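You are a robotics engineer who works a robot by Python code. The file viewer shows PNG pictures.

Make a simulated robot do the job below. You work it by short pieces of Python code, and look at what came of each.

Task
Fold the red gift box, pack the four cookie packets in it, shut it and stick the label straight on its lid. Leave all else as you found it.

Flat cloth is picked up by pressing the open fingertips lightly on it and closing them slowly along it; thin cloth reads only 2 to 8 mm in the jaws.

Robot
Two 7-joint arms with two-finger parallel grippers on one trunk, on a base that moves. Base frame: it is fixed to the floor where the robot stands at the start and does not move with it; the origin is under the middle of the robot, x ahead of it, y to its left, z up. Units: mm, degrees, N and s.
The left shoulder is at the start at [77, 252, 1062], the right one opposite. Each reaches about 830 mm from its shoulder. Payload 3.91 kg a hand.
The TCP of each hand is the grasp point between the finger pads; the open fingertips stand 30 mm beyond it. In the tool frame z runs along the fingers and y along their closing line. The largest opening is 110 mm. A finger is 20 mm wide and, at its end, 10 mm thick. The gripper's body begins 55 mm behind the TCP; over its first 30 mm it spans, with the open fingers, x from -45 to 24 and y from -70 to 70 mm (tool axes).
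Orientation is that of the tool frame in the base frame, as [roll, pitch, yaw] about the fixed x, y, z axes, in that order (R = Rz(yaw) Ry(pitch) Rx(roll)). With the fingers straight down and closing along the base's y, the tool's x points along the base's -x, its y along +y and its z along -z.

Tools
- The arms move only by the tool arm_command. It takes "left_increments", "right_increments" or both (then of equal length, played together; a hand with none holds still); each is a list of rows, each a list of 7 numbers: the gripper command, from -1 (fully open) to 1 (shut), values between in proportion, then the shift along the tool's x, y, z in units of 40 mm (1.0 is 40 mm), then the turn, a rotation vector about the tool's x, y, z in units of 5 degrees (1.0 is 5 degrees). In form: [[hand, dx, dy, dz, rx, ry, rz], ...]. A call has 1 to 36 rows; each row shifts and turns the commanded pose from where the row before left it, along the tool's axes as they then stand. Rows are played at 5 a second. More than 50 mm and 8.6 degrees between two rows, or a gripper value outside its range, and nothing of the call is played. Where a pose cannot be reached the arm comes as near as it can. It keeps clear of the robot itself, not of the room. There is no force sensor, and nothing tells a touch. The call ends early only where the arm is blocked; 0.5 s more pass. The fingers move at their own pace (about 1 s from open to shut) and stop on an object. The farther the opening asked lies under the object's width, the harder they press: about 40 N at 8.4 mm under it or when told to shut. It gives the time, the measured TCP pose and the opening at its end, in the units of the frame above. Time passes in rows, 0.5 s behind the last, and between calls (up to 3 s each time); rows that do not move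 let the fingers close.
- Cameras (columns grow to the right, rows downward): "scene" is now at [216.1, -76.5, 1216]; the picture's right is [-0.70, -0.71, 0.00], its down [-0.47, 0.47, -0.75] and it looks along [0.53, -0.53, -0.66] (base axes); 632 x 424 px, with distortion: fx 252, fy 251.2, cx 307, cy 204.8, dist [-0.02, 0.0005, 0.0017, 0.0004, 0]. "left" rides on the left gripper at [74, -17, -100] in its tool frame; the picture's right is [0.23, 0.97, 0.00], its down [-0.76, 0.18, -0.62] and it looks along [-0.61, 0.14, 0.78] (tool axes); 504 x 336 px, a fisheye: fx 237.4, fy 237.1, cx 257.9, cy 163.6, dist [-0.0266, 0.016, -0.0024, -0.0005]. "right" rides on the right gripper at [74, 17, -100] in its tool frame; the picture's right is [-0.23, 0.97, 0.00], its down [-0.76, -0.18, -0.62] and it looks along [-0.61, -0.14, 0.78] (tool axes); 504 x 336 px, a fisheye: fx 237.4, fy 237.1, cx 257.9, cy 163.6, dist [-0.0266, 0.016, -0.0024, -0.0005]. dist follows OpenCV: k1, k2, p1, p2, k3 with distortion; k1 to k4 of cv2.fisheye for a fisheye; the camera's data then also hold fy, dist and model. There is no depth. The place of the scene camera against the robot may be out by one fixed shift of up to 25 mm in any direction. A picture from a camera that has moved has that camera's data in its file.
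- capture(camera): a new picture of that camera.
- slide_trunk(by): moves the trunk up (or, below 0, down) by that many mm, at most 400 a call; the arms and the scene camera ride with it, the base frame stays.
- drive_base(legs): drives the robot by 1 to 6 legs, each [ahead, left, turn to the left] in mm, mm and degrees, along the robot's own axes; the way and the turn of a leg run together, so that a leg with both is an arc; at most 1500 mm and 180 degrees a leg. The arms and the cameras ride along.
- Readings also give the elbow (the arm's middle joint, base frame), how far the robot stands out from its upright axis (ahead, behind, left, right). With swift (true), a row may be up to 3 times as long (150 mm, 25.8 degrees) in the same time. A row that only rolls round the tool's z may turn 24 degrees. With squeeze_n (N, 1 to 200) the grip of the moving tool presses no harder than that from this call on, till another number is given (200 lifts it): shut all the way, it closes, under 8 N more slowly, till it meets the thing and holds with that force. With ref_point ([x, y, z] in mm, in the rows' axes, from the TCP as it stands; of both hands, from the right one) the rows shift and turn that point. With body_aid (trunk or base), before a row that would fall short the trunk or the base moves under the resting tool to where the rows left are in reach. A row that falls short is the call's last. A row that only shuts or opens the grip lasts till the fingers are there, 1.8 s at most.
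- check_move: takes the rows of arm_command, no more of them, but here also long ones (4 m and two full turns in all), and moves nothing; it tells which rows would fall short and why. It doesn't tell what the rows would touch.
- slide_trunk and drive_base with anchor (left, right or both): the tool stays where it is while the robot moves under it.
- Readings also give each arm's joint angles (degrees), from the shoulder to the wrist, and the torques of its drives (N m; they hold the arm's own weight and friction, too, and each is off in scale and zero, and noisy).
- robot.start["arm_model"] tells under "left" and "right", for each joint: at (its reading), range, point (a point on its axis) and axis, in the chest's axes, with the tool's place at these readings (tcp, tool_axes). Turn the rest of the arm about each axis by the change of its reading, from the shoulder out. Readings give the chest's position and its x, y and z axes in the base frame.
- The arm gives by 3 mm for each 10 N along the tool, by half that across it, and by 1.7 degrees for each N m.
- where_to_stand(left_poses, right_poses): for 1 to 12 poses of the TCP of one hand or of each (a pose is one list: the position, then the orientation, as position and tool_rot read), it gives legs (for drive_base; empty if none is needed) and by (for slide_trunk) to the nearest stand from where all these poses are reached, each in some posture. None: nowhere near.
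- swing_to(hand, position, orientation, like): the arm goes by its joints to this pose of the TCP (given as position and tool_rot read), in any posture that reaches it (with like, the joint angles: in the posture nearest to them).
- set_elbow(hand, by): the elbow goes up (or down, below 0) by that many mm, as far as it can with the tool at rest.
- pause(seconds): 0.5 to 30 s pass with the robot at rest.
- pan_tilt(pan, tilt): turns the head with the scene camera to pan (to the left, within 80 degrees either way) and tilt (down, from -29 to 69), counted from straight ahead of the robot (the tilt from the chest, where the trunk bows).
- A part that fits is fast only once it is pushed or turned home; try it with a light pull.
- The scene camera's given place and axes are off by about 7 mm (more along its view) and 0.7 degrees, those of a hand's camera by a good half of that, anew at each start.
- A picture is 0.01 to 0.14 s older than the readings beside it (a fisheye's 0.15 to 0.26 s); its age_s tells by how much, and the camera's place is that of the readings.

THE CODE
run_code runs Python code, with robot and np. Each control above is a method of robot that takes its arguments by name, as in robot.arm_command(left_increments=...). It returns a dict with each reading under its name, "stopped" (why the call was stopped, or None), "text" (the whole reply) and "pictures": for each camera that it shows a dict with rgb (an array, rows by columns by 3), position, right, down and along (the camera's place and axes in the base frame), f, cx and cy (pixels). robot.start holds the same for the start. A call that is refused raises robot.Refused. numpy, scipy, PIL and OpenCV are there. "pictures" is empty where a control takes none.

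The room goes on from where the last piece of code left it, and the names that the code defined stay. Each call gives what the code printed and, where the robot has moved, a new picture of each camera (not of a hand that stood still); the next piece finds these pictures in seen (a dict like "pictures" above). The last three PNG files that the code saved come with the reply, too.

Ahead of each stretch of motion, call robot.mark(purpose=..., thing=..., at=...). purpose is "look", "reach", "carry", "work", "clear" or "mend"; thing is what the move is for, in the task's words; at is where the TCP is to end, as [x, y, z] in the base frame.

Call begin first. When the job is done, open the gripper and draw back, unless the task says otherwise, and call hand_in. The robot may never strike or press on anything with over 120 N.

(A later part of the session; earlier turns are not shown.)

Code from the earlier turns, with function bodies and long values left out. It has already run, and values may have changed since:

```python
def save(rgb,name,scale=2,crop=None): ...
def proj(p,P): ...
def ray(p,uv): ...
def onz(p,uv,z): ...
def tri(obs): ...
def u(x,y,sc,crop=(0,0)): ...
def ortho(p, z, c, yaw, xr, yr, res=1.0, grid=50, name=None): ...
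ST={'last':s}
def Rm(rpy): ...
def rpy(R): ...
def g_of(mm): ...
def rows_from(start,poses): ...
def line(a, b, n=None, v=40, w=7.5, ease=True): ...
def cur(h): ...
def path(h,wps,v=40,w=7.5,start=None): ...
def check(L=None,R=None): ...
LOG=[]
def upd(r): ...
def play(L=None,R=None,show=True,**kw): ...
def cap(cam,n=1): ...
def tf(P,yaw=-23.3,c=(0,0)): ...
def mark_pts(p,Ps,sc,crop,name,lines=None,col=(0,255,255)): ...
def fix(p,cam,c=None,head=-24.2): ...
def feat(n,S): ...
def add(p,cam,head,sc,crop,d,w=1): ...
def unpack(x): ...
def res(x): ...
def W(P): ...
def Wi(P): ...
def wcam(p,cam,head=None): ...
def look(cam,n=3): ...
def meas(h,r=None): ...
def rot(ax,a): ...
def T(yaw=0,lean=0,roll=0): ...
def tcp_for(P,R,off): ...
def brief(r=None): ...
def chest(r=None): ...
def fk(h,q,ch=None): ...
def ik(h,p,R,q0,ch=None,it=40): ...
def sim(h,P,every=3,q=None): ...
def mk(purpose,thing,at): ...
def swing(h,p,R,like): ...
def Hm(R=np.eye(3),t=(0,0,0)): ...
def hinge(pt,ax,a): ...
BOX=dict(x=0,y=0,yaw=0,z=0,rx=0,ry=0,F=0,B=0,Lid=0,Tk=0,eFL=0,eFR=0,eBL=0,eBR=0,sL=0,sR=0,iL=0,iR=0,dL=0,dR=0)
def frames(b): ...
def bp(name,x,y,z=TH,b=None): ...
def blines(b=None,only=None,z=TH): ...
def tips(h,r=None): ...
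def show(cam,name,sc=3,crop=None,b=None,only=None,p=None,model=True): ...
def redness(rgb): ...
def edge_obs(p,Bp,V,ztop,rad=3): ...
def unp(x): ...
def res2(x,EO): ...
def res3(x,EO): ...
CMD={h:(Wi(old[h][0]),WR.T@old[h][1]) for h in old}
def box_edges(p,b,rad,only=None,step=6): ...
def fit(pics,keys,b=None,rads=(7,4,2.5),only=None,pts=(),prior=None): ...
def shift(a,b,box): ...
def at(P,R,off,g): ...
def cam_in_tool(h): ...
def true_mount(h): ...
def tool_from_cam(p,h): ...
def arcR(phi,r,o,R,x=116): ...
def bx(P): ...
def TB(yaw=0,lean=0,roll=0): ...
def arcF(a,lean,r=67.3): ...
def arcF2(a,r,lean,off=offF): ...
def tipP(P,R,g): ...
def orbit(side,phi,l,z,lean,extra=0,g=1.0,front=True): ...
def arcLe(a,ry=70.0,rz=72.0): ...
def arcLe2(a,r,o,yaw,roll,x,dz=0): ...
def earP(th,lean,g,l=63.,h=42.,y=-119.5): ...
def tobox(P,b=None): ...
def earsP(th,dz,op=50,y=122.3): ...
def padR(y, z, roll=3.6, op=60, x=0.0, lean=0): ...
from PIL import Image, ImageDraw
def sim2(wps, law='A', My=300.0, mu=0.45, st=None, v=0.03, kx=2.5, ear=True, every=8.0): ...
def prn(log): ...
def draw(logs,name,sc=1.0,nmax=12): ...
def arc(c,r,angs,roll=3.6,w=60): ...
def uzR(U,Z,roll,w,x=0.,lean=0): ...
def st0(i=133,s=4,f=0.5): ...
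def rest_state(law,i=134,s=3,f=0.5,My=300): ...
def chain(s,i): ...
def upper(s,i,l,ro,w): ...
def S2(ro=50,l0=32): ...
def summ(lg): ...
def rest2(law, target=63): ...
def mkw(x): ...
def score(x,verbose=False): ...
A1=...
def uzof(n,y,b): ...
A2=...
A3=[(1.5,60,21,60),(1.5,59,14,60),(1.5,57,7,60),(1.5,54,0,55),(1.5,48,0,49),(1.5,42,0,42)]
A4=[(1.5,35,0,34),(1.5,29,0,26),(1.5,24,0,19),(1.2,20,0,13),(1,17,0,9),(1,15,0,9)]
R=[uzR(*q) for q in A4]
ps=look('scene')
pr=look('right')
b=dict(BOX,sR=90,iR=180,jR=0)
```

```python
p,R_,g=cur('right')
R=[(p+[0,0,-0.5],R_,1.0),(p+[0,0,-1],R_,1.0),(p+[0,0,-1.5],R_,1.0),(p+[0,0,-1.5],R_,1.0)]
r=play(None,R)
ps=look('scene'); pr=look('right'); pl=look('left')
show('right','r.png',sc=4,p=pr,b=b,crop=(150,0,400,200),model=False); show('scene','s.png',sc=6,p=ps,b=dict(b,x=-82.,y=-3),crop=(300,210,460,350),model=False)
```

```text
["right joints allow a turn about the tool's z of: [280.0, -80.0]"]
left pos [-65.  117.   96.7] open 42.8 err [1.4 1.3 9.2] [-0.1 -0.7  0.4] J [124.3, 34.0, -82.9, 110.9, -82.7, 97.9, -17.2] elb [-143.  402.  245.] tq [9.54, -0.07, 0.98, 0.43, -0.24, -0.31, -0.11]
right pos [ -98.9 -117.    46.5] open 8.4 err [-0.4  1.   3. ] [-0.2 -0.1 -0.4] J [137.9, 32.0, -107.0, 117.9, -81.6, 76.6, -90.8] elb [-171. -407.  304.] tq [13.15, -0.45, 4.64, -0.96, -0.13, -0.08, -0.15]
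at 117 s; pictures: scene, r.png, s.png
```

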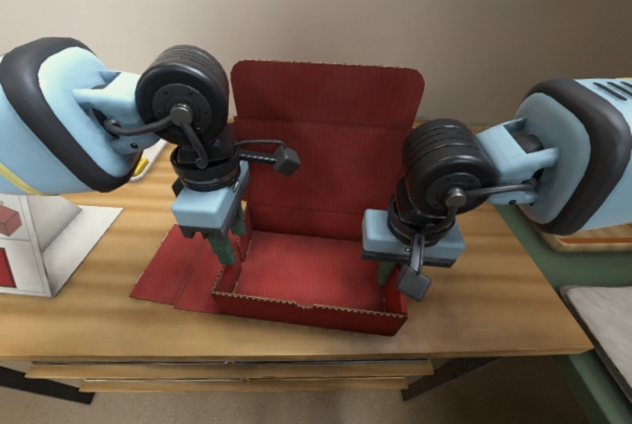

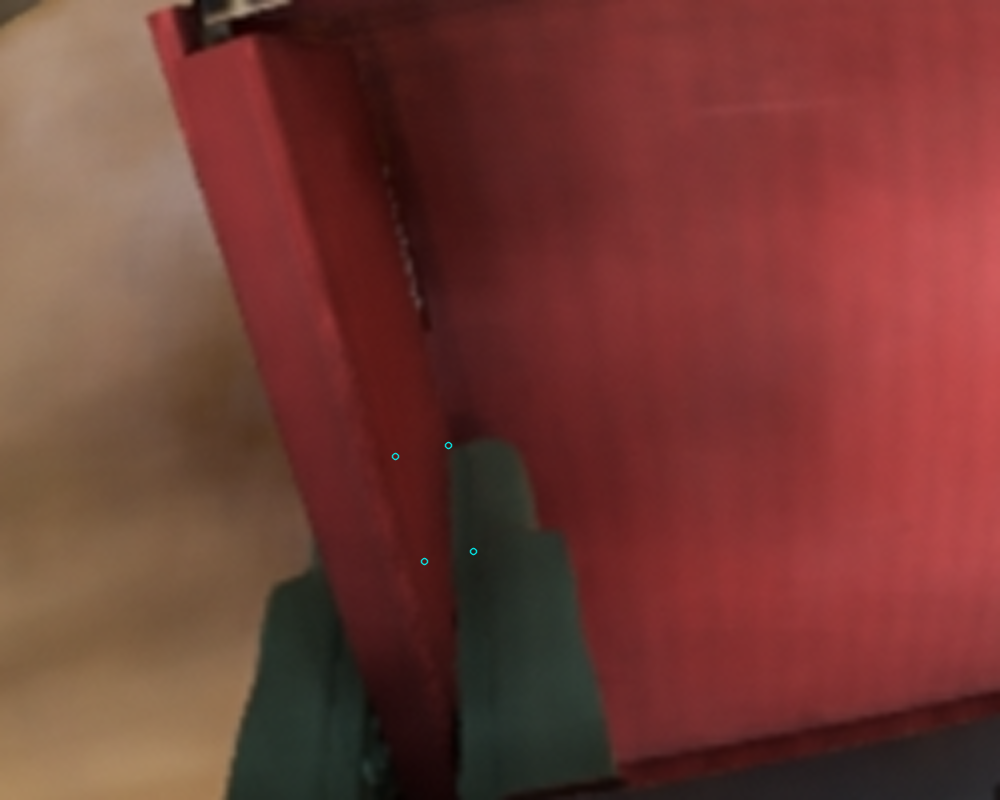

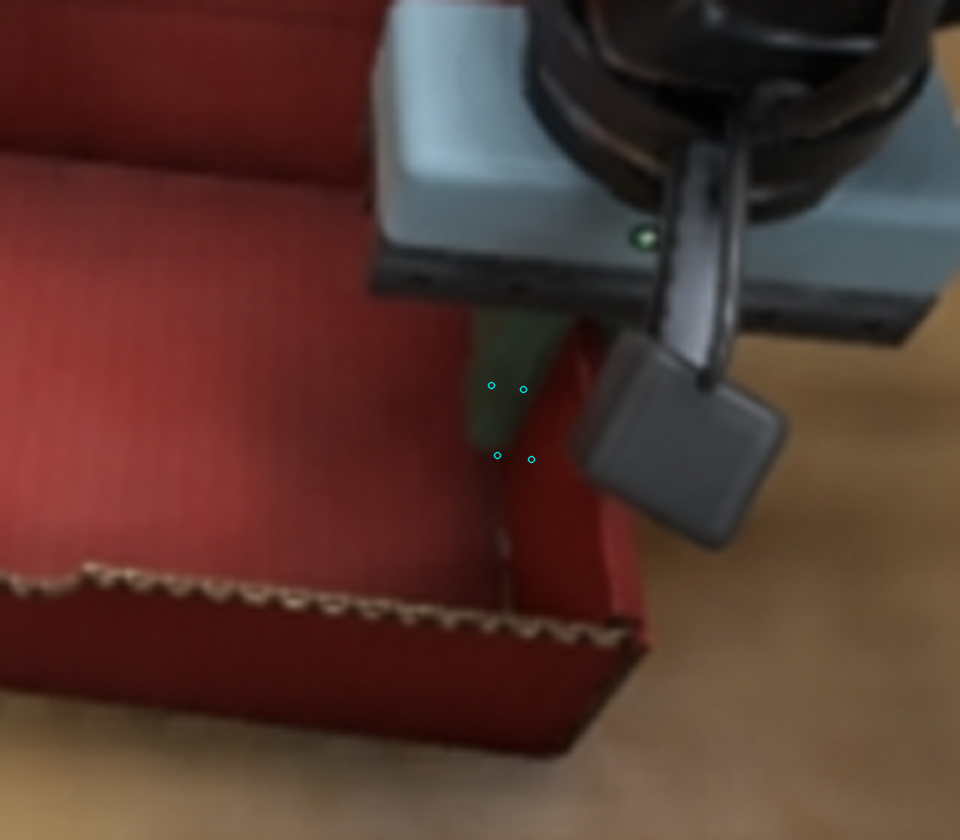

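```python
def padL(y,z,roll=3.6,op=60,x=0.,lean=0): return at(bx([x,y,z]),TB(0,lean,-roll),[0,op/2,30],g_of(op))
def uzL(U,Z,roll,w,x=0.,lean=0): return padL(123-U,Z,roll,w,x,lean)
def d_leaf(p):
    a=np.array([-115.,0]); b_=np.array([60.,260]); c_=np.array([80.,0]); q=np.array([p[0],p[2]]); ds=[]
    for s0,s1 in((a,b_),(b_,c_)):
        t=np.clip((q-s0)@(s1-s0)/((s1-s0)@(s1-s0)),0,1); ds.append(np.linalg.norm(q-s0-t*(s1-s0)))
    inside=q[1]<260 and q[0]>-115+q[1]*175/260 and q[0]<80-q[1]*20/260
    return np.hypot(0 if inside else min(ds),max(0,385-p[1],p[1]-830))
def clearL(P,q=None):
    q=np.array(ST['last']['left_joint angles']) if q is None else q; out=[]
    for p,R_,g in P:
        q,e,ea,pts=ik('left',p,R_,q,it=20); el,wr=pts[3],pts[5]
        fa=min(d_leaf(el+(wr-el)*t) for t in np.linspace(0,1,12)); hd=min(d_leaf(wr+(p-wr)*t) for t in np.linspace(0,.7,6)); cm=d_leaf(p+R_@np.array([74,-17,-100.]))
        out.append((round(fa),round(hd),round(cm),round(e)))
    return out,q
B0=dict(BOX)
PP=[(-160,5,3.6,60),(-150,80,13,54),(-168,76,20,48)]+A1+A2
for y,yaw in[(-2,-7.6),(-60,0),(-90,0),(-110,0),(-90,5)]:
    BOX.update(y=y,yaw=yaw)
    P=line(cur('left'),uzL(*PP[0]),n=12)+[uzL(*q) for q in PP[1:]]
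    o,q=clearL(P); o=np.array(o); print(y,yaw,o[:,:3].min(0),o[:,3].max(),o[:,0].argmin())
BOX.update(B0)
```

```text
-2 -7.6 [31 25 87] 0 18
-60 0 [ 87  87 157] 0 17
-90 0 [104 104 179] 0 17
-110 0 [113 118 195] 0 17
-90 5 [128 128 201] 0 17
at 117 s; pictures: none, as the robot has not moved
```

```python
BOX.update(x=-82.5,y=-1.0,yaw=-7.6,sR=90,iR=180,jR=0)
pR,RR,gR=cur('right'); pRb=tobox(pR+[0,0,2.0]); RRb=rot('z',-BOX['yaw'])@RR; print(pRb)
Bold=dict(BOX); pL,RL,gL=cur('left')
N=10; R=[(pR+[0,0,1],RR,gR),(pR+[0,0,2],RR,gR),(pR+[0,0,2],RR,gR)]
for k in range(1,N+1):
    t=k/N; t=t*t*(3-2*t); BOX.update(x=Bold['x']+(-82-Bold['x'])*t,y=Bold['y']+(-70-Bold['y'])*t,yaw=Bold['yaw']*(1-t))
    R.append((bx(pRb),rot('z',BOX['yaw'])@RRb,gR))
w=[(pL+[0,0,14],RL,gL,{'n':1}),(pL+[-6,2,32],T(78,0,1),gL,{'n':2}),
   (np.array([-88,150,128.]),T(48,0,-1),g_of(60),{'n':4}),(np.array([-86,178,95.]),T(18,0,-3),g_of(60),{'n':4}),padL(284,22)+({'n':3},),padL(284,10)+({'n':1},)]
L=path('left',w)
print(check(L,R)['text']); print([np.round(r[0]) for r in L]); print(clearL(L)[0])
```

```text
[  -0.43 -118.06   45.5 ]
every row is in reach
[array([-66., 116., 101.]), array([-69., 117., 110.]), array([-72., 118., 119.]), array([-76., 126., 122.]), array([-80., 134., 124.]), array([-84., 142., 126.]), array([-88., 150., 128.]), array([-88., 157., 120.]), array([-87., 164., 112.]), array([-86., 171., 103.]), array([-86., 178.,  95.]), array([-85., 181.,  81.]), array([-83., 183.,  68.]), array([-82., 186.,  54.]), array([-82., 186.,  42.])]
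[(157, 274, 351, 0), (161, 274, 352, 0), (166, 275, 354, 0), (168, 268, 349, 0), (172, 261, 343, 0), (175, 255, 337, 0), (179, 248, 330, 0), (177, 239, 319, 0), (175, 231, 307, 0), (173, 222, 293, 0), (171, 213, 279, 0), (165, 208, 267, 0), (159, 203, 255, 0), (153, 198, 242, 0), (149, 197, 239, 0)]
at 117 s; pictures: scene
```

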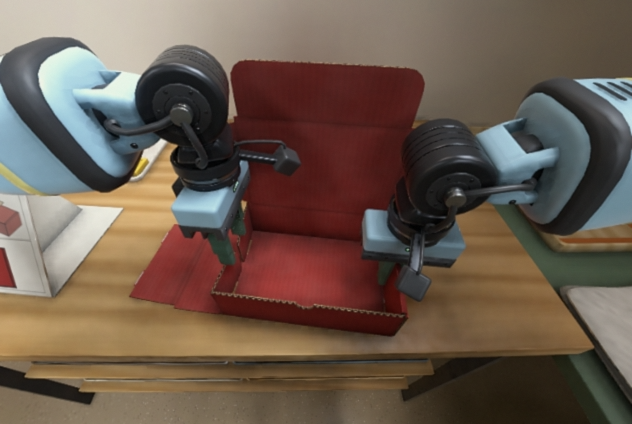

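```python
mk('reach','red gift box: left side wall',L[-1][0])
r=play(L,R)
ps=look('scene'); pr=look('right'); pl=look('left')
BOX.update(F=85,B=85,eFL=87,eBL=89,Lid=2,eFR=90)
show('scene','s.png',sc=2,p=ps); show('left','l.png',sc=2,p=pl); show('right','r.png',sc=2,p=pr,model=False)
```

```text
["left joints allow a turn about the tool's z of: [60.0, -270.0]", "right joints allow a turn about the tool's z of: [290.0, -60.0]"]
left pos [-81.9 185.8  41.8] open 60.0 err [ 0.1 -0.1 -0. ] [-0.   0.1  0.1] J [113.2, 49.6, -79.3, 121.9, -91.3, 93.0, -106.4] elb [-198.  484.  199.] tq [14.01, 1.65, 6.68, 0.71, 0.03, -0.43, -0.08]
right pos [ -81.2 -186.7   46.1] open 8.4 err [1.2 1.4 0.6] [ 0.1 -0.1 -0. ] J [137.6, 43.5, -107.6, 118.6, -83.0, 78.7, -109.0] elb [-207. -464.  291.] tq [13.54, -0.81, 5.43, -1.66, -0.26, 0.23, -0.11]
at 121 s; pictures: scene, right, left, s.png, l.png, r.png
```

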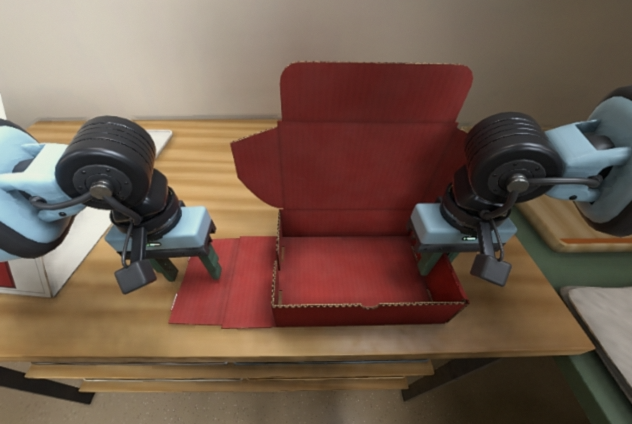

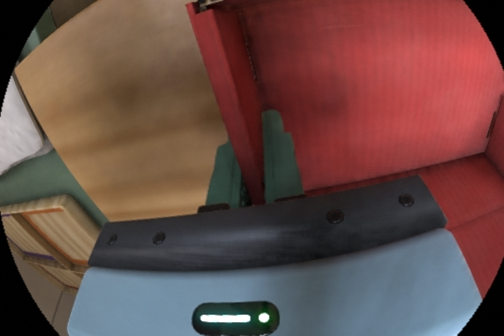

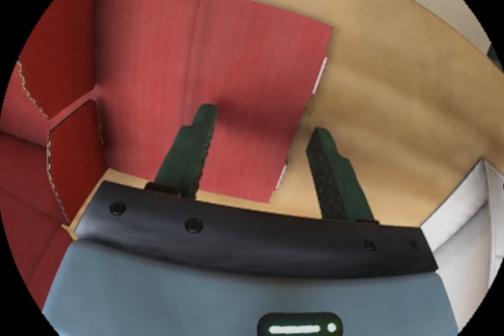

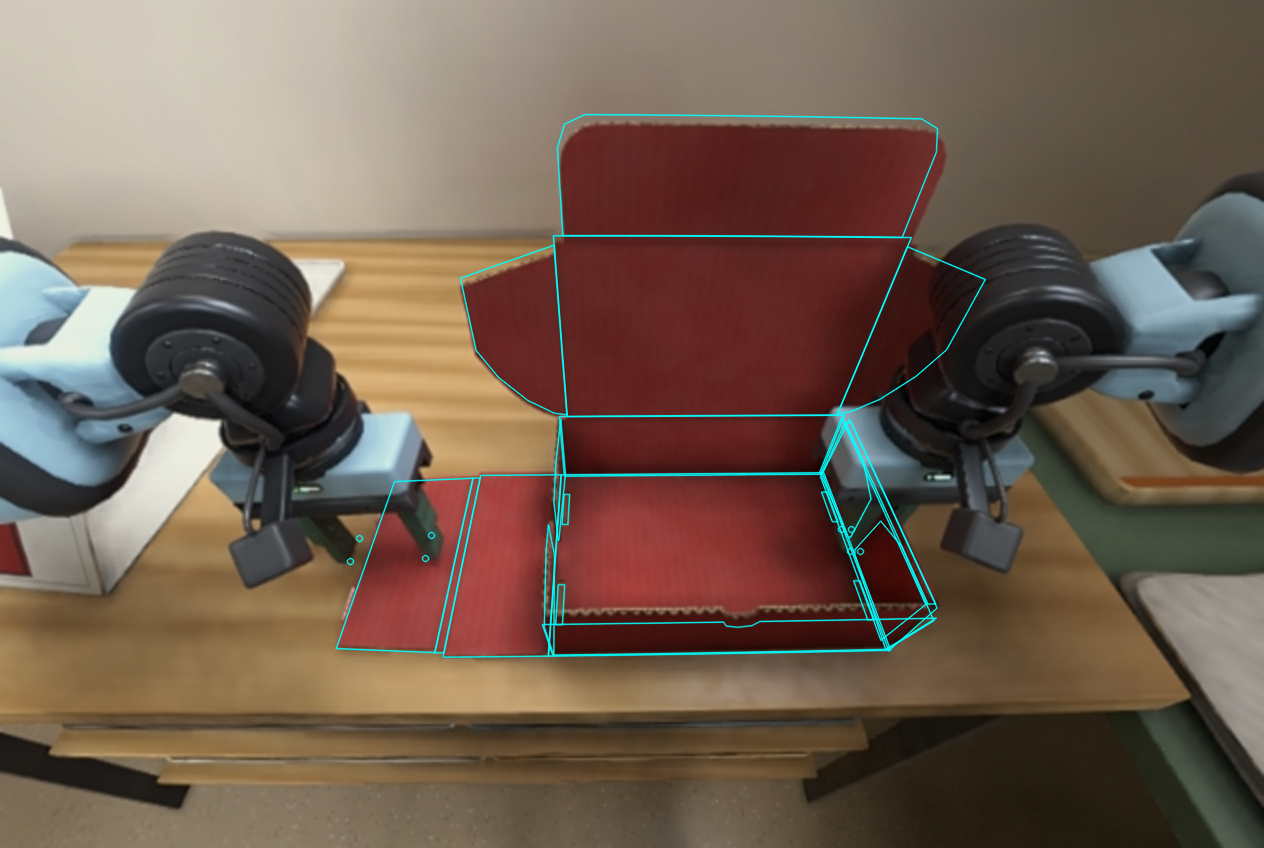

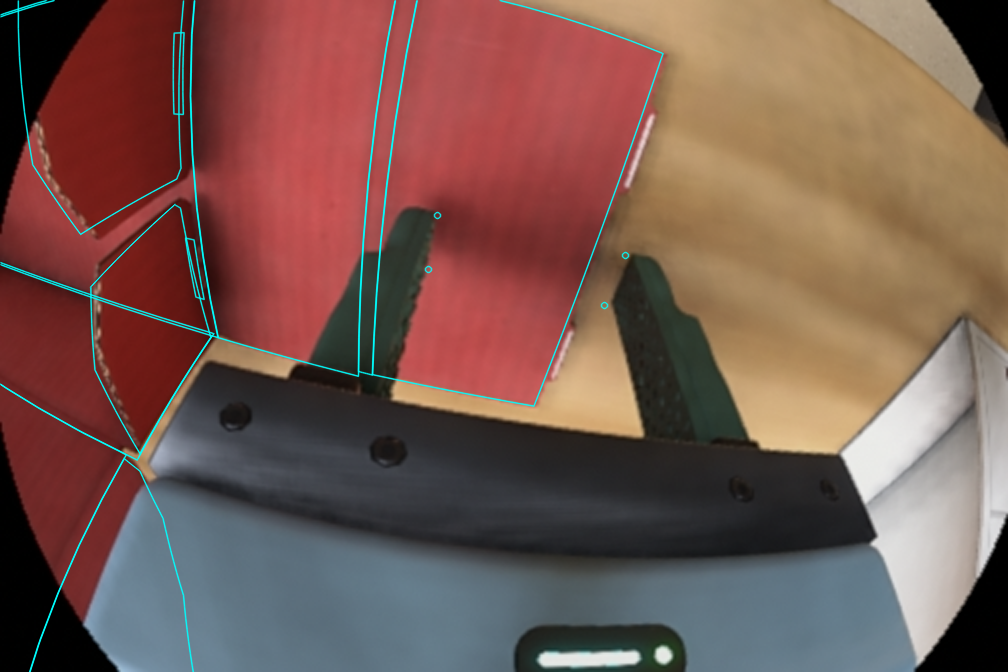

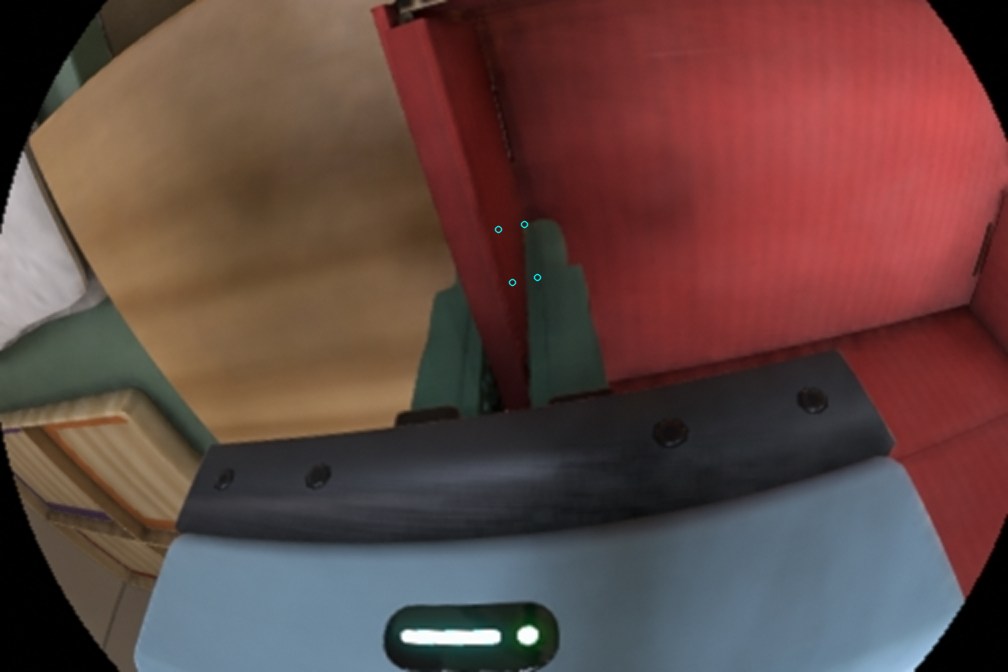

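```python
LS=['base','sL','iL','pL']
bs=fit([ps],['x','y','yaw','F','Lid'],b=dict(BOX,F=90,B=89,Lid=2),only=LS+['F','Lid','Tk','dL'],rads=(5,3,2.5))
bl=fit([pl],['x','y','yaw','eFL','eBL'],b=dict(BOX,F=90,B=88,eFL=85,eBL=88),only=LS+['eFL','eBL'],rads=(5,3,2.5))
print(tool_from_cam(pl,'left')[0],meas('left')[0],CMD['left'][0]); print([np.round(tobox(t,bl),1) for t in tips('left')])
show('left','l.png',sc=3,p=pl,b=bl,crop=(0,0,380,250))
```

```text
{'x': (-80.0, 0.1), 'y': (-70.3, 0.3), 'yaw': (0.2, 0.1), 'F': (87.3, 0.3), 'Lid': (2.3, 0.1)} [240] rms 0.98
{'x': (-82.8, 0.3), 'y': (-68.3, 0.1), 'yaw': (-0.1, 0.1), 'eFL': (85.0, 20.0), 'eBL': (171.2, 0.7)} [57] rms 0.97
[-82.1  186.7   42.77] [-81.86 185.83  41.8 ] [-82.   185.94  41.82]
[array([ 10.4, 222.4,  13.7]), array([ 10.2, 282.2,  10. ]), array([ -9.6, 222.3,  13.8]), array([ -9.8, 282.2,  10. ])]
at 121 s; pictures: l.png
```

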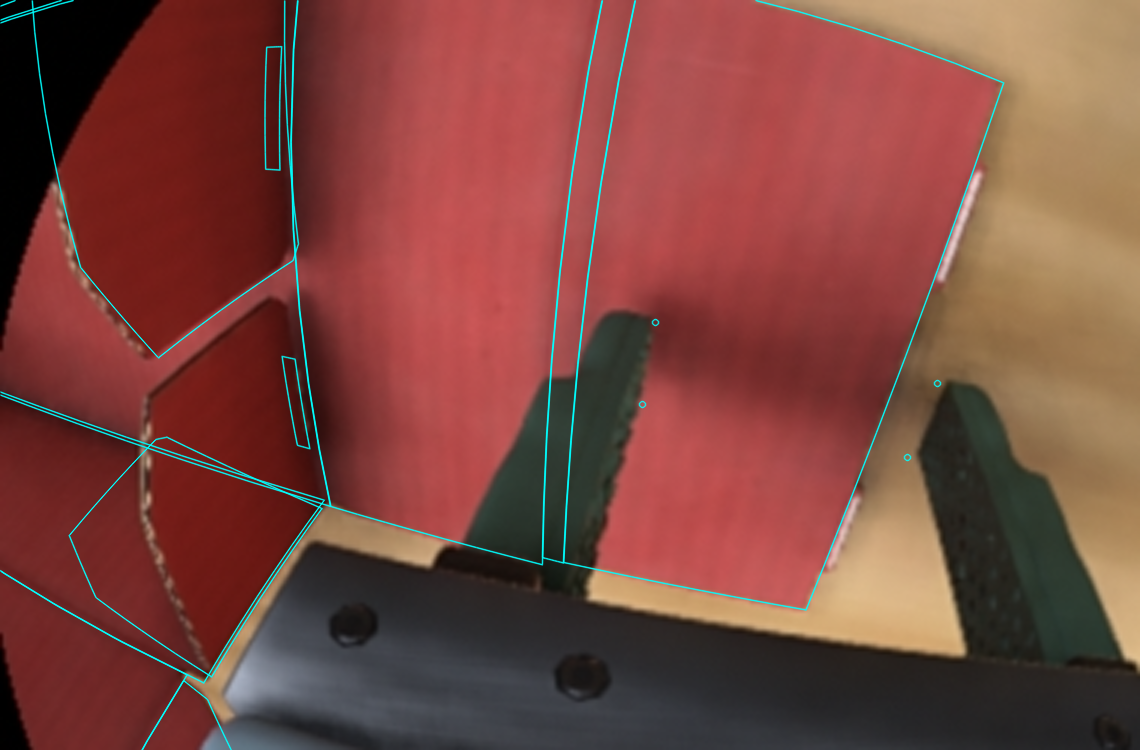

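```python
BOX.update(x=-82.5,y=-69.1,yaw=-0.1,F=88,B=88,eFL=86,eBL=89)
pR,RR,gR=cur('right')
R=[(pR+[0,0,-2.5],RR,gR),(pR+[0,0,-4.5],RR,gR)]
L=[padL(282,3),padL(280,-2.2),padL(276,-3.2),padL(272,-3.2),padL(268.5,-3.1),padL(265.5,-3)]
mk('work','red gift box: left side wall',L[-1][0])
r=play(L,R)
pl=look('left')
show('left','l.png',sc=8,p=pl,crop=(250,80,360,190),model=False)
print([np.round(tobox(t),1) for t in tips('left')],tool_from_cam(pl,'left')[0])
```

```text
["left joints allow a turn about the tool's z of: [60.0, -270.0]", "right joints allow a turn about the tool's z of: [280.0, -60.0]"]
left pos [-81.  176.3  30.7] open 61.7 err [1.1 8.  1.9] [1.3 0.1 0.7] J [112.8, 46.7, -79.5, 121.2, -92.8, 94.3, -104.0] elb [-185.  473.  187.] tq [14.19, -4.96, 7.22, 2.07, 0.71, -3.62, -0.2]
right pos [ -81.4 -187.3   46.3] open 8.4 err [1.  0.7 5.3] [-0.1 -0.1 -0. ] J [138.3, 43.8, -106.9, 118.7, -82.6, 79.6, -109.1] elb [-209. -464.  286.] tq [10.34, -3.61, 4.5, -0.41, 0.27, -1.11, -0.01]
[array([ 11.4, 213.5,   1.9]), array([ 10.7, 275.2,  -0.5]), array([ -8.6, 213.3,   2. ]), array([ -9.3, 274.9,  -0.5])] [-80.99 177.25  30.96]
at 122 s; pictures: scene, left, l.png
```

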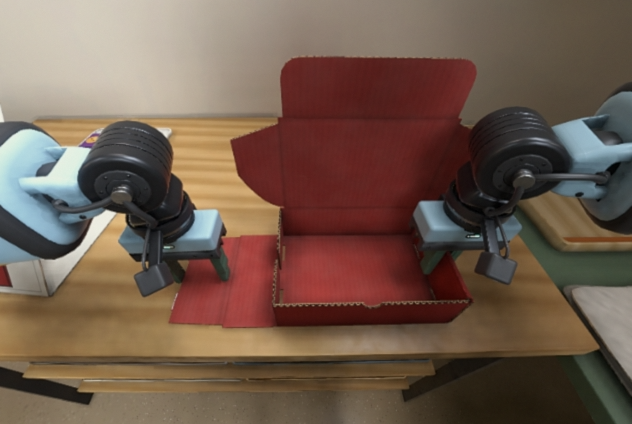

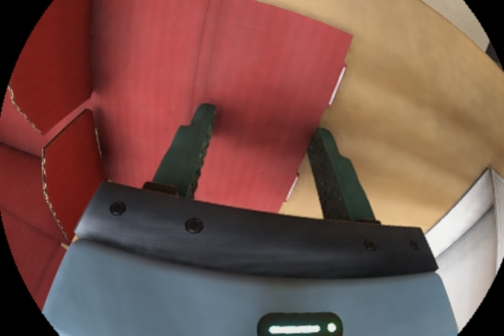

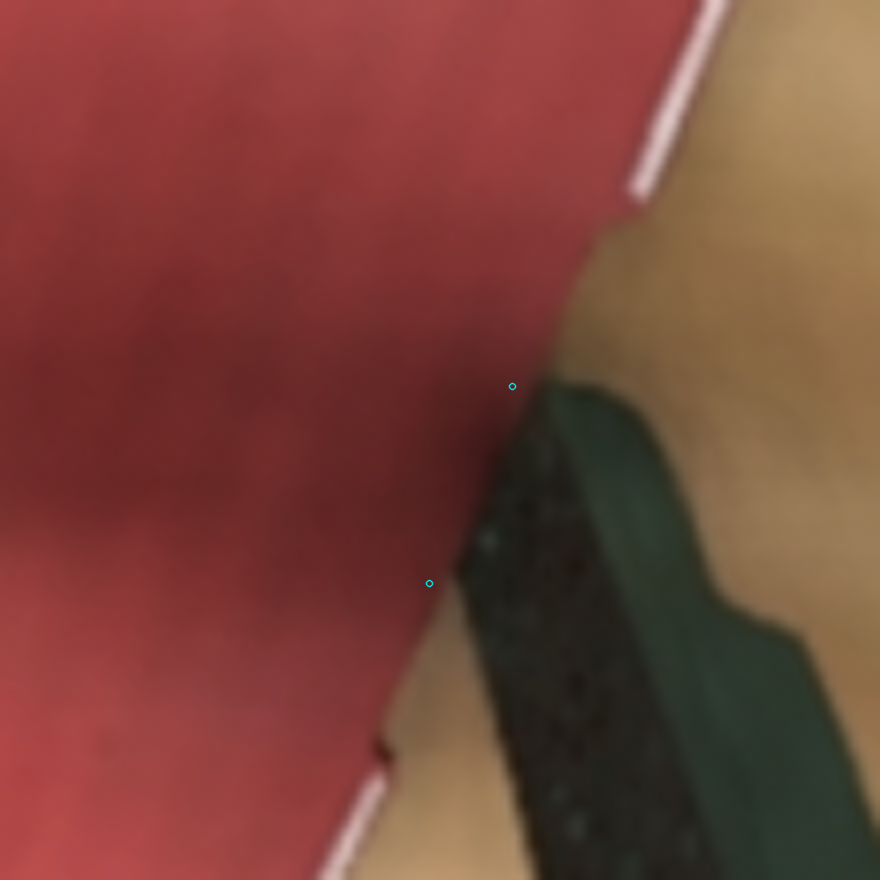

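```python
angs=[2,6,12,20,29,38,48,58,68,78,88,98,108,117,125,131]
rad=[68,68.3,68.4,68.5,68.7,69,69.5,70,70.5,71,71,70.7,70.2,69.5,68,65.5]
L=[uzL(*q) for q in arc((-76.7,-0.6),rad,angs)]
mk('work','red gift box: left side wall',L[-1][0])
r=play(L,None)
ps=look('scene'); pl=look('left')
b=dict(BOX,sL=3,iL=134,jL=20)
show('left','l.png',sc=3,p=pl,b=b,crop=(60,0,414,250)); show('scene','s.png',sc=4,p=ps,b=dict(b,x=-80,y=-70.5),crop=(130,170,390,350),model=False)
```

```text
["left joints allow a turn about the tool's z of: [80.0, -260.0]"]
left pos [-82.2  60.2  81.1] open 60.0 err [0.  0.6 0.4] [-0.   0.1  0.3] J [119.4, 27.2, -78.4, 112.7, -88.0, 96.9, -92.6] elb [-125.  373.  212.] tq [17.11, 0.1, 7.86, 0.65, 0.11, -0.33, -0.09]
right pos [ -81.3 -187.8   46.3] open 8.4 err [1.1 0.2 5.3] [-0.1 -0.1 -0. ] J [138.4, 43.8, -106.9, 118.8, -82.5, 79.7, -109.1] elb [-209. -465.  284.] tq [10.71, -2.34, 4.02, -0.42, 0.03, -1.03, -0.01]
at 126 s; pictures: scene, left, l.png, s.png
```

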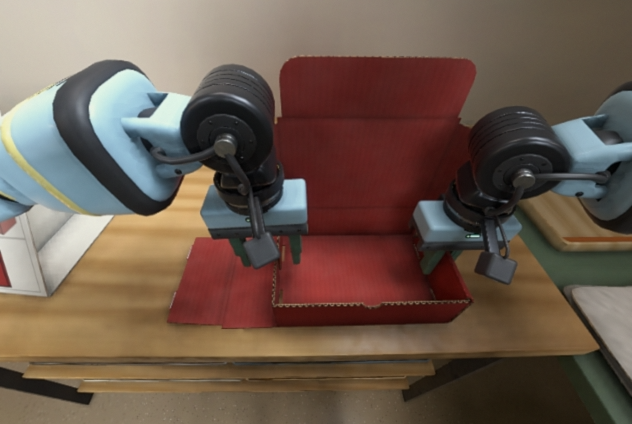

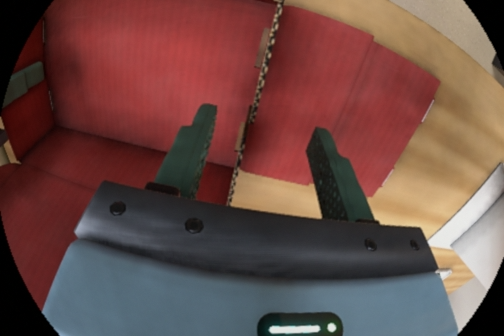

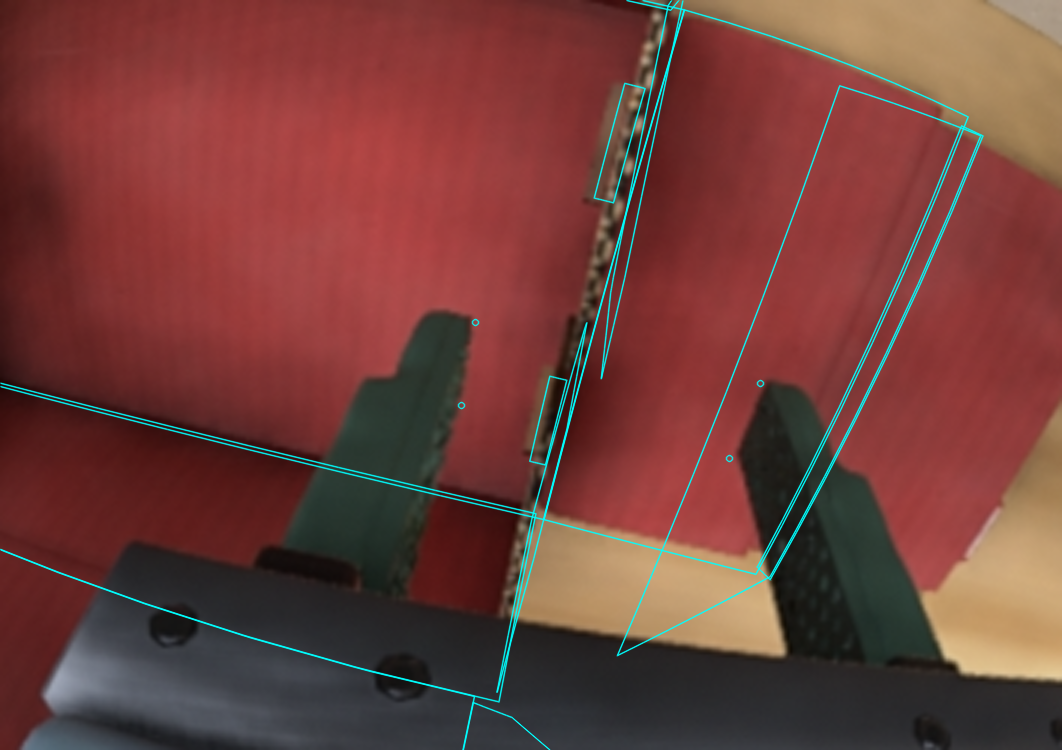

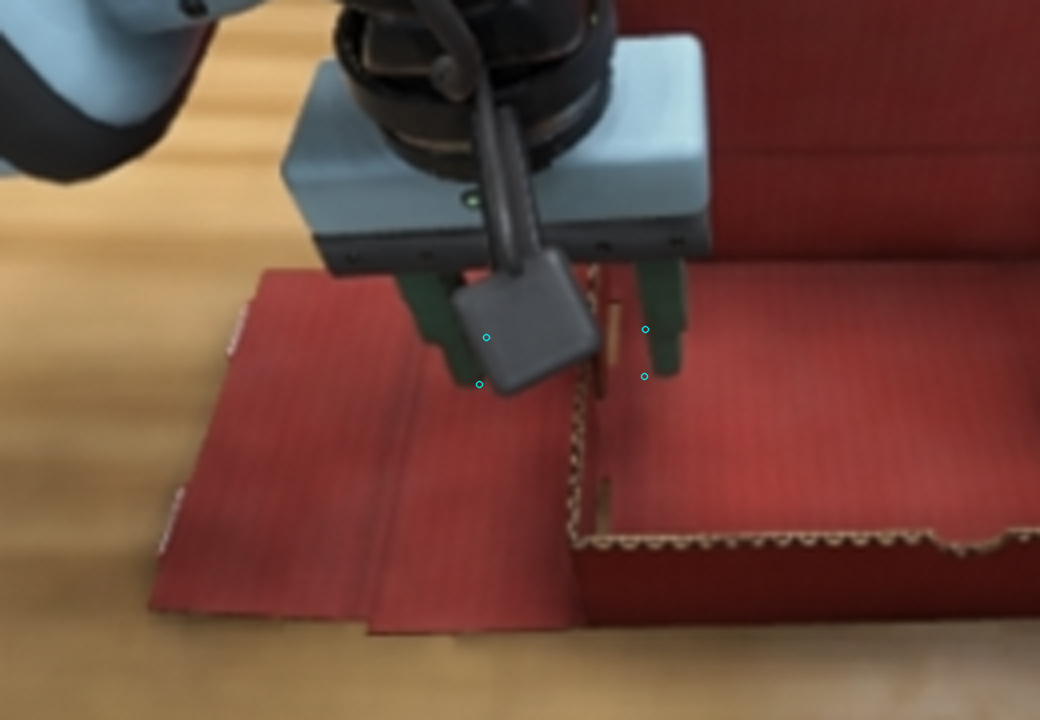

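```python
bs=fit([ps],['x','y','yaw','sL','iL'],b=dict(BOX,x=-80,y=-70.5,sL=0,iL=3,jL=0),only=LS,rads=(4,3,2.5))
bl=fit([pl],['x','y','yaw','sL','iL'],b=dict(BOX,sL=0,iL=3,jL=0),only=LS,rads=(5,3,2.5))
print(tool_from_cam(pl,'left')[0],meas('left')[0],CMD['left'][0])
pl=look('left',6); pr=look('right',6)
im=Image.new('RGB',(1500,800))
im.paste(Image.fromarray(pl['rgb'][115:175,295:345]).resize((600,720),Image.BICUBIC),(0,0))
a=np.clip(pl['rgb'][92:152,180:230].astype(float)*1.6,0,255).astype(np.uint8); im.paste(Image.fromarray(a).resize((600,720),Image.BICUBIC),(620,0))
im.save('t.png')
show('scene','s.png',sc=6,p=ps,b=bs,crop=(150,210,330,345),only=LS)
for r_ in LOG[-40:]:
    print(r_['clock'],r_['left_opening'],r_['right_opening'],end=' | ')
```

```text
{'x': (-80.6, 0.1), 'y': (-70.0, 0.7), 'yaw': (0.5, 0.1), 'sL': (-3.5, 1.2), 'iL': (9.0, 2.6)} [94] rms 0.54
{'x': (-83.1, 0.5), 'y': (-73.4, 0.2), 'yaw': (-0.4, 0.1), 'sL': (-3.7, 0.4), 'iL': (8.3, 1.0)} [71] rms 0.96
[-81.66  60.97  80.68] [-82.24  60.22  81.1 ] [-82.28  59.57  80.66]
38.5 108.0 43.8 | 40.5 108.0 43.8 | 42.9 75.8 76.1 | 45.1 75.8 76.1 | 46.6 75.7 76.1 | 47.2 75.3 76.1 | 48.4 75.5 76.0 | 50.4 75.5 76.1 | 53.0 75.5 76.0 | 55.2 75.3 76.1 | 57.5 75.2 76.1 | 59.9 19.7 76.1 | 62.9 0.0 76.1 | 65.1 59.8 76.1 | 66.2 61.5 76.1 | 68.0 60.7 76.1 | 70.3 50.8 76.1 | 73.6 89.7 0.0 | 77.6 89.7 10.2 | 79.8 89.9 29.7 | 82.1 89.9 3.3 | 84.1 89.9 2.4 | 88.0 42.3 2.4 | 89.8 49.4 2.4 | 92.6 48.9 60.2 | 93.9 47.5 61.3 | 95.3 47.5 61.4 | 97.8 47.5 30.5 | 100.2 47.5 61.3 | 103.8 47.6 60.1 | 106.3 41.6 48.1 | 109.0 41.6 63.3 | 110.6 42.2 60.2 | 112.2 42.0 60.1 | 113.7 41.9 42.3 | 115.3 43.4 10.9 | 117.5 42.8 8.4 | 120.9 60.0 8.4 | 122.4 61.7 8.4 | 125.9 60.0 8.4 |
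at 126 s; pictures: t.png, s.png
```

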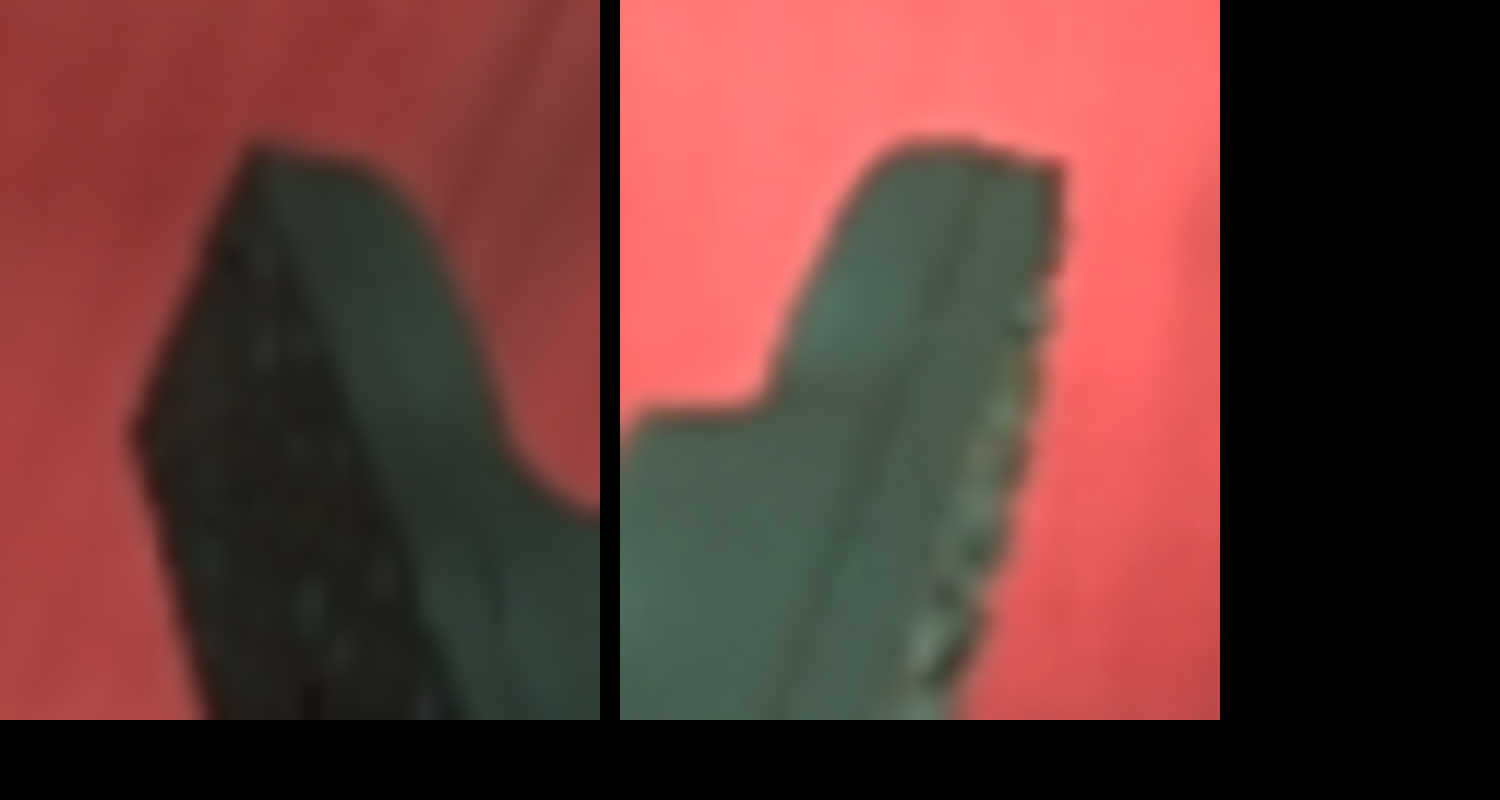

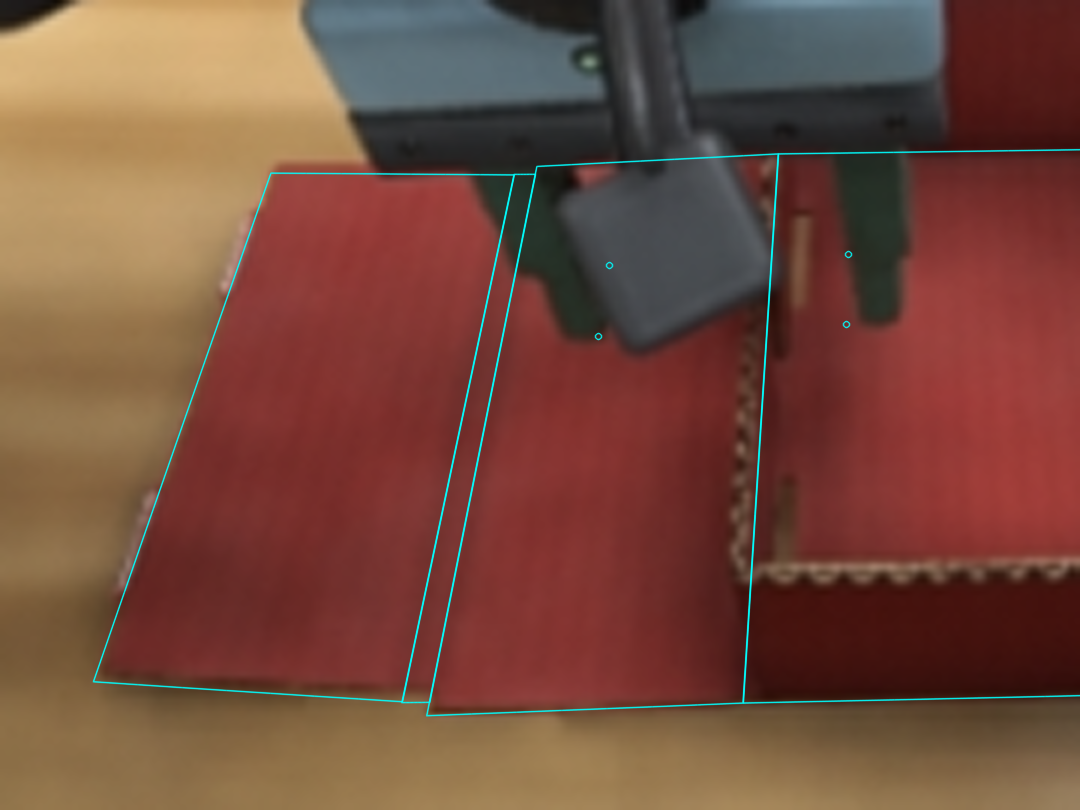

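```python
print([np.round(Wi(r_['chest position']),1).tolist() for r_ in LOG[-6:]])
pl=look('left',4); ps=look('scene',4); pr=look('right',4)
def edgeZ(b): 
    M=frames(b); return [np.round(tobox((M[n]@np.array([0,y,0,1]))[:3],b)[1:],1) for n,y in(('base',-123),('base',123),('sL',197.5),('iL',275.4))]
for rx in (0,0.5,1,1.5,2):
    z=123*np.sin(np.radians(rx)); sL=-np.degrees(np.arcsin(2*z/74.5))-rx
    b=dict(BOX,rx=rx,z=z,sL=sL,iL=5-sL-rx,jL=0,y=-71)
    b1=fit([ps],['x','y','yaw','iL'],b=dict(b,x=-80.5),only=LS+['F'],rads=(3,2.5)); b2=fit([pl],['x','y','yaw','iL'],b=b,only=LS,rads=(4,2.5))
    print(rx,edgeZ(b1)[-1],edgeZ(b2)[-1])
show('left','l.png',sc=4,p=pl,b=b2,crop=(220,0,480,230),model=False)
```

```text
[[-466.1, 4.8, 241.1], [-466.1, 5.1, 239.9], [-466.2, 4.9, 239.9], [-464.7, 5.0, 239.1], [-464.8, 6.4, 233.6], [-465.0, 4.6, 232.6]]
{'x': (-80.5, 0.1), 'y': (-71.7, 0.5), 'yaw': (0.6, 0.1), 'iL': (3.7, 0.9)} [148] rms 0.63
{'x': (-83.9, 0.6), 'y': (-73.8, 0.5), 'yaw': (-0.6, 0.2), 'iL': (0.9, 0.4)} [73] rms 1.28
0 [275.3   4.9] [275.4   1.2]
{'x': (-80.7, 0.1), 'y': (-72.3, 0.5), 'yaw': (0.7, 0.1), 'iL': (6.7, 0.9)} [146] rms 0.59
{'x': (-83.8, 0.5), 'y': (-73.3, 0.2), 'yaw': (-0.6, 0.1), 'iL': (2.3, 0.2)} [71] rms 1.41
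0.5 [275.2   6.4] [275.4   0.7]
{'x': (-81.0, 0.1), 'y': (-72.5, 0.4), 'yaw': (0.8, 0.1), 'iL': (9.1, 0.8)} [146] rms 0.53
{'x': (-83.2, 0.5), 'y': (-73.6, 0.3), 'yaw': (-0.4, 0.1), 'iL': (4.3, 0.3)} [66] rms 1.30
1 [275.    7.4] [275.2   1.1]
{'x': (-81.3, 0.1), 'y': (-72.2, 0.4), 'yaw': (0.8, 0.1), 'iL': (10.8, 0.8)} [146] rms 0.55
{'x': (-82.3, 0.4), 'y': (-74.1, 0.3), 'yaw': (-0.2, 0.1), 'iL': (6.7, 0.3)} [60] rms 1.03
1.5 [274.8   7.3] [275.    1.9]
{'x': (-81.6, 0.1), 'y': (-71.9, 0.4), 'yaw': (0.9, 0.1), 'iL': (12.7, 0.8)} [148] rms 0.59
{'x': (-81.7, 0.4), 'y': (-73.9, 0.3), 'yaw': (-0.0, 0.1), 'iL': (8.4, 0.3)} [60] rms 1.00
2 [274.5   7.6] [274.8   1.9]
at 126 s; pictures: l.png
```

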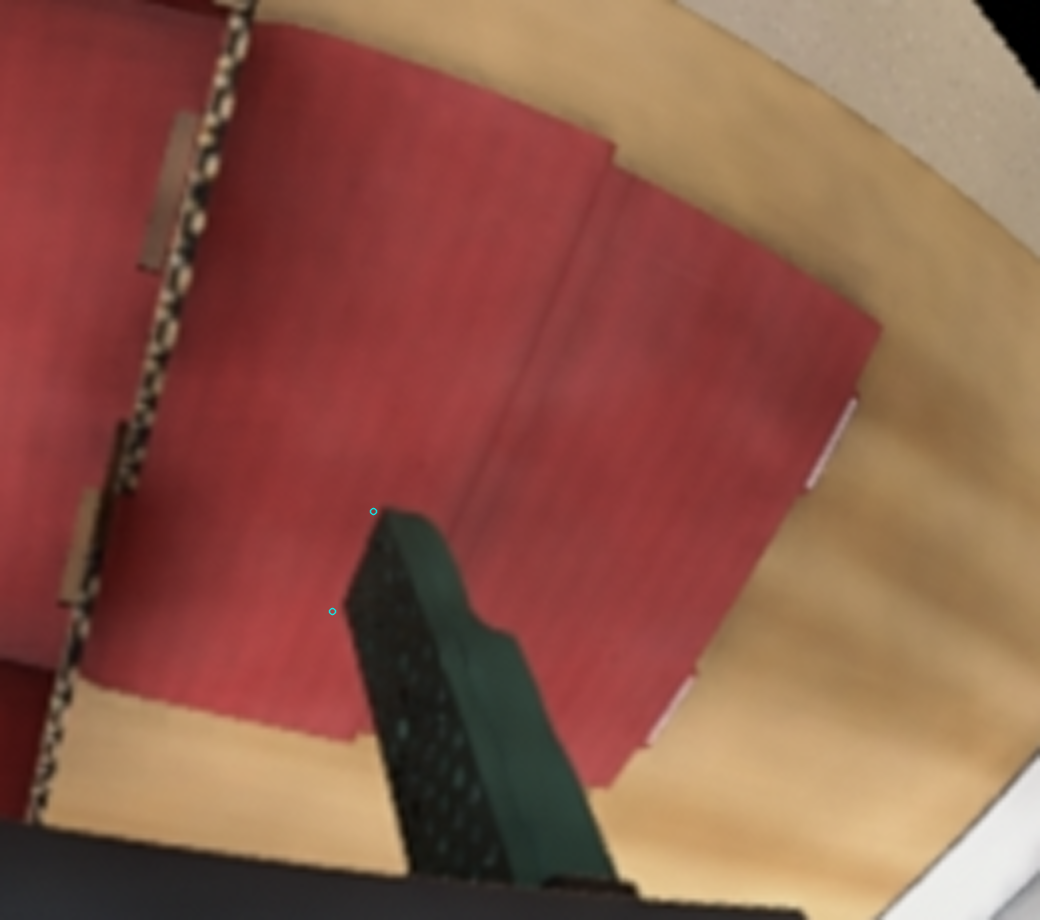

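```python
print([list(r_['pictures'].keys()) for r_ in LOG[-4:]])
ims=[]
for r_ in LOG[-3:]:
    p_=wcam(r_['pictures']['scene'],'scene')
    b=dict(BOX,rx=0,z=0,sL=0,iL=2,jL=0,y=-71,x=-80.5)
    b1=fit([p_],['x','y','yaw','iL'],b=b,only=LS+['F'],rads=(3,2.5))
    ims.append(Image.fromarray(p_['rgb'][225:345,150:330]).resize((900,600),Image.BICUBIC))
im=Image.new('RGB',(1800,1200)); [im.paste(a,((i%2)*900,(i//2)*600)) for i,a in enumerate(ims)]; im.save('t.png')
```

```text
[[], [], [], []]
Traceback (most recent call last):
  File "code112", line 5, in <module>
    p_=wcam(r_['pictures']['scene'],'scene')
            ~~~~~~~~~~~~~~^^^^^^^^^
KeyError: 'scene'
at 126 s; pictures: none, as the robot has not moved
```

```python
BOX.update(y=-72.0,yaw=0.0,x=-82.5)
L=[uzL(U,Z,3.6,60) for U,Z in [(-45,61),(-61,68),(-85,68),(-118,54),(-146,30),(-160,12),(-162,3)]]
mk('mend','red gift box: left side wall',L[-1][0])
r=play(L,None)
pl=look('left',4); ps=look('scene',4)
bl=fit([pl],['x','y','yaw','iL'],b=dict(BOX,sL=0,iL=2,jL=0),only=LS,rads=(5,3,2.5))
bl2=fit([pl],['x','y','yaw','iL','sL','z'],b=dict(BOX,sL=0,iL=2,jL=0),only=LS,rads=(5,3,2.5))
print(edgeZ(bl),edgeZ(bl2)); print(tool_from_cam(pl,'left')[0],meas('left')[0],CMD['left'][0])
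show('left','l.png',sc=4,p=pl,b=bl,crop=(130,0,390,230),model=False)
show('scene','s.png',sc=6,p=ps,b=bs,crop=(130,210,310,345),model=False)
```

```text
["left joints allow a turn about the tool's z of: [60.0, -270.0]"]
left pos [-81.6 188.2  36.5] open 60.0 err [0.9 3.2 1.7] [-0.   0.1  0.2] J [113.2, 49.8, -78.5, 122.2, -91.4, 93.5, -106.2] elb [-195.  485.  190.] tq [16.12, 0.07, 7.03, 0.47, 0.17, -0.13, -0.06]
right pos [ -81.3 -187.8   46.3] open 8.4 err [1.1 0.2 5.3] [-0.1 -0.1 -0. ] J [138.5, 43.8, -106.8, 118.8, -82.4, 79.8, -109.1] elb [-209. -465.  285.] tq [10.45, -2.93, 4.14, -0.61, 0.1, -1.01, -0.01]
{'x': (-81.1, 0.6), 'y': (-71.0, 0.5), 'yaw': (0.0, 0.1), 'iL': (12.4, 23.4)} [38] rms 1.16
{'x': (-81.8, 0.6), 'y': (-69.8, 4.8), 'yaw': (-0.1, 0.1), 'iL': (4.0, 19.5), 'sL': (-1.2, 1.3), 'z': (1.9, 0.7)} [35] rms 0.51
[array([-123.,    0.]), array([123.,   0.]), array([197.5,   0. ]), array([273.9,  16.1])] [array([-123. ,    1.9]), array([123. ,   1.9]), array([197.5,   0.4]), array([275.3,   4. ])]
[-82.14 187.97  36.73] [-81.64 188.19  36.5 ] [-82.5  184.94  34.82]
at 128 s; pictures: scene, left, l.png, s.png
```

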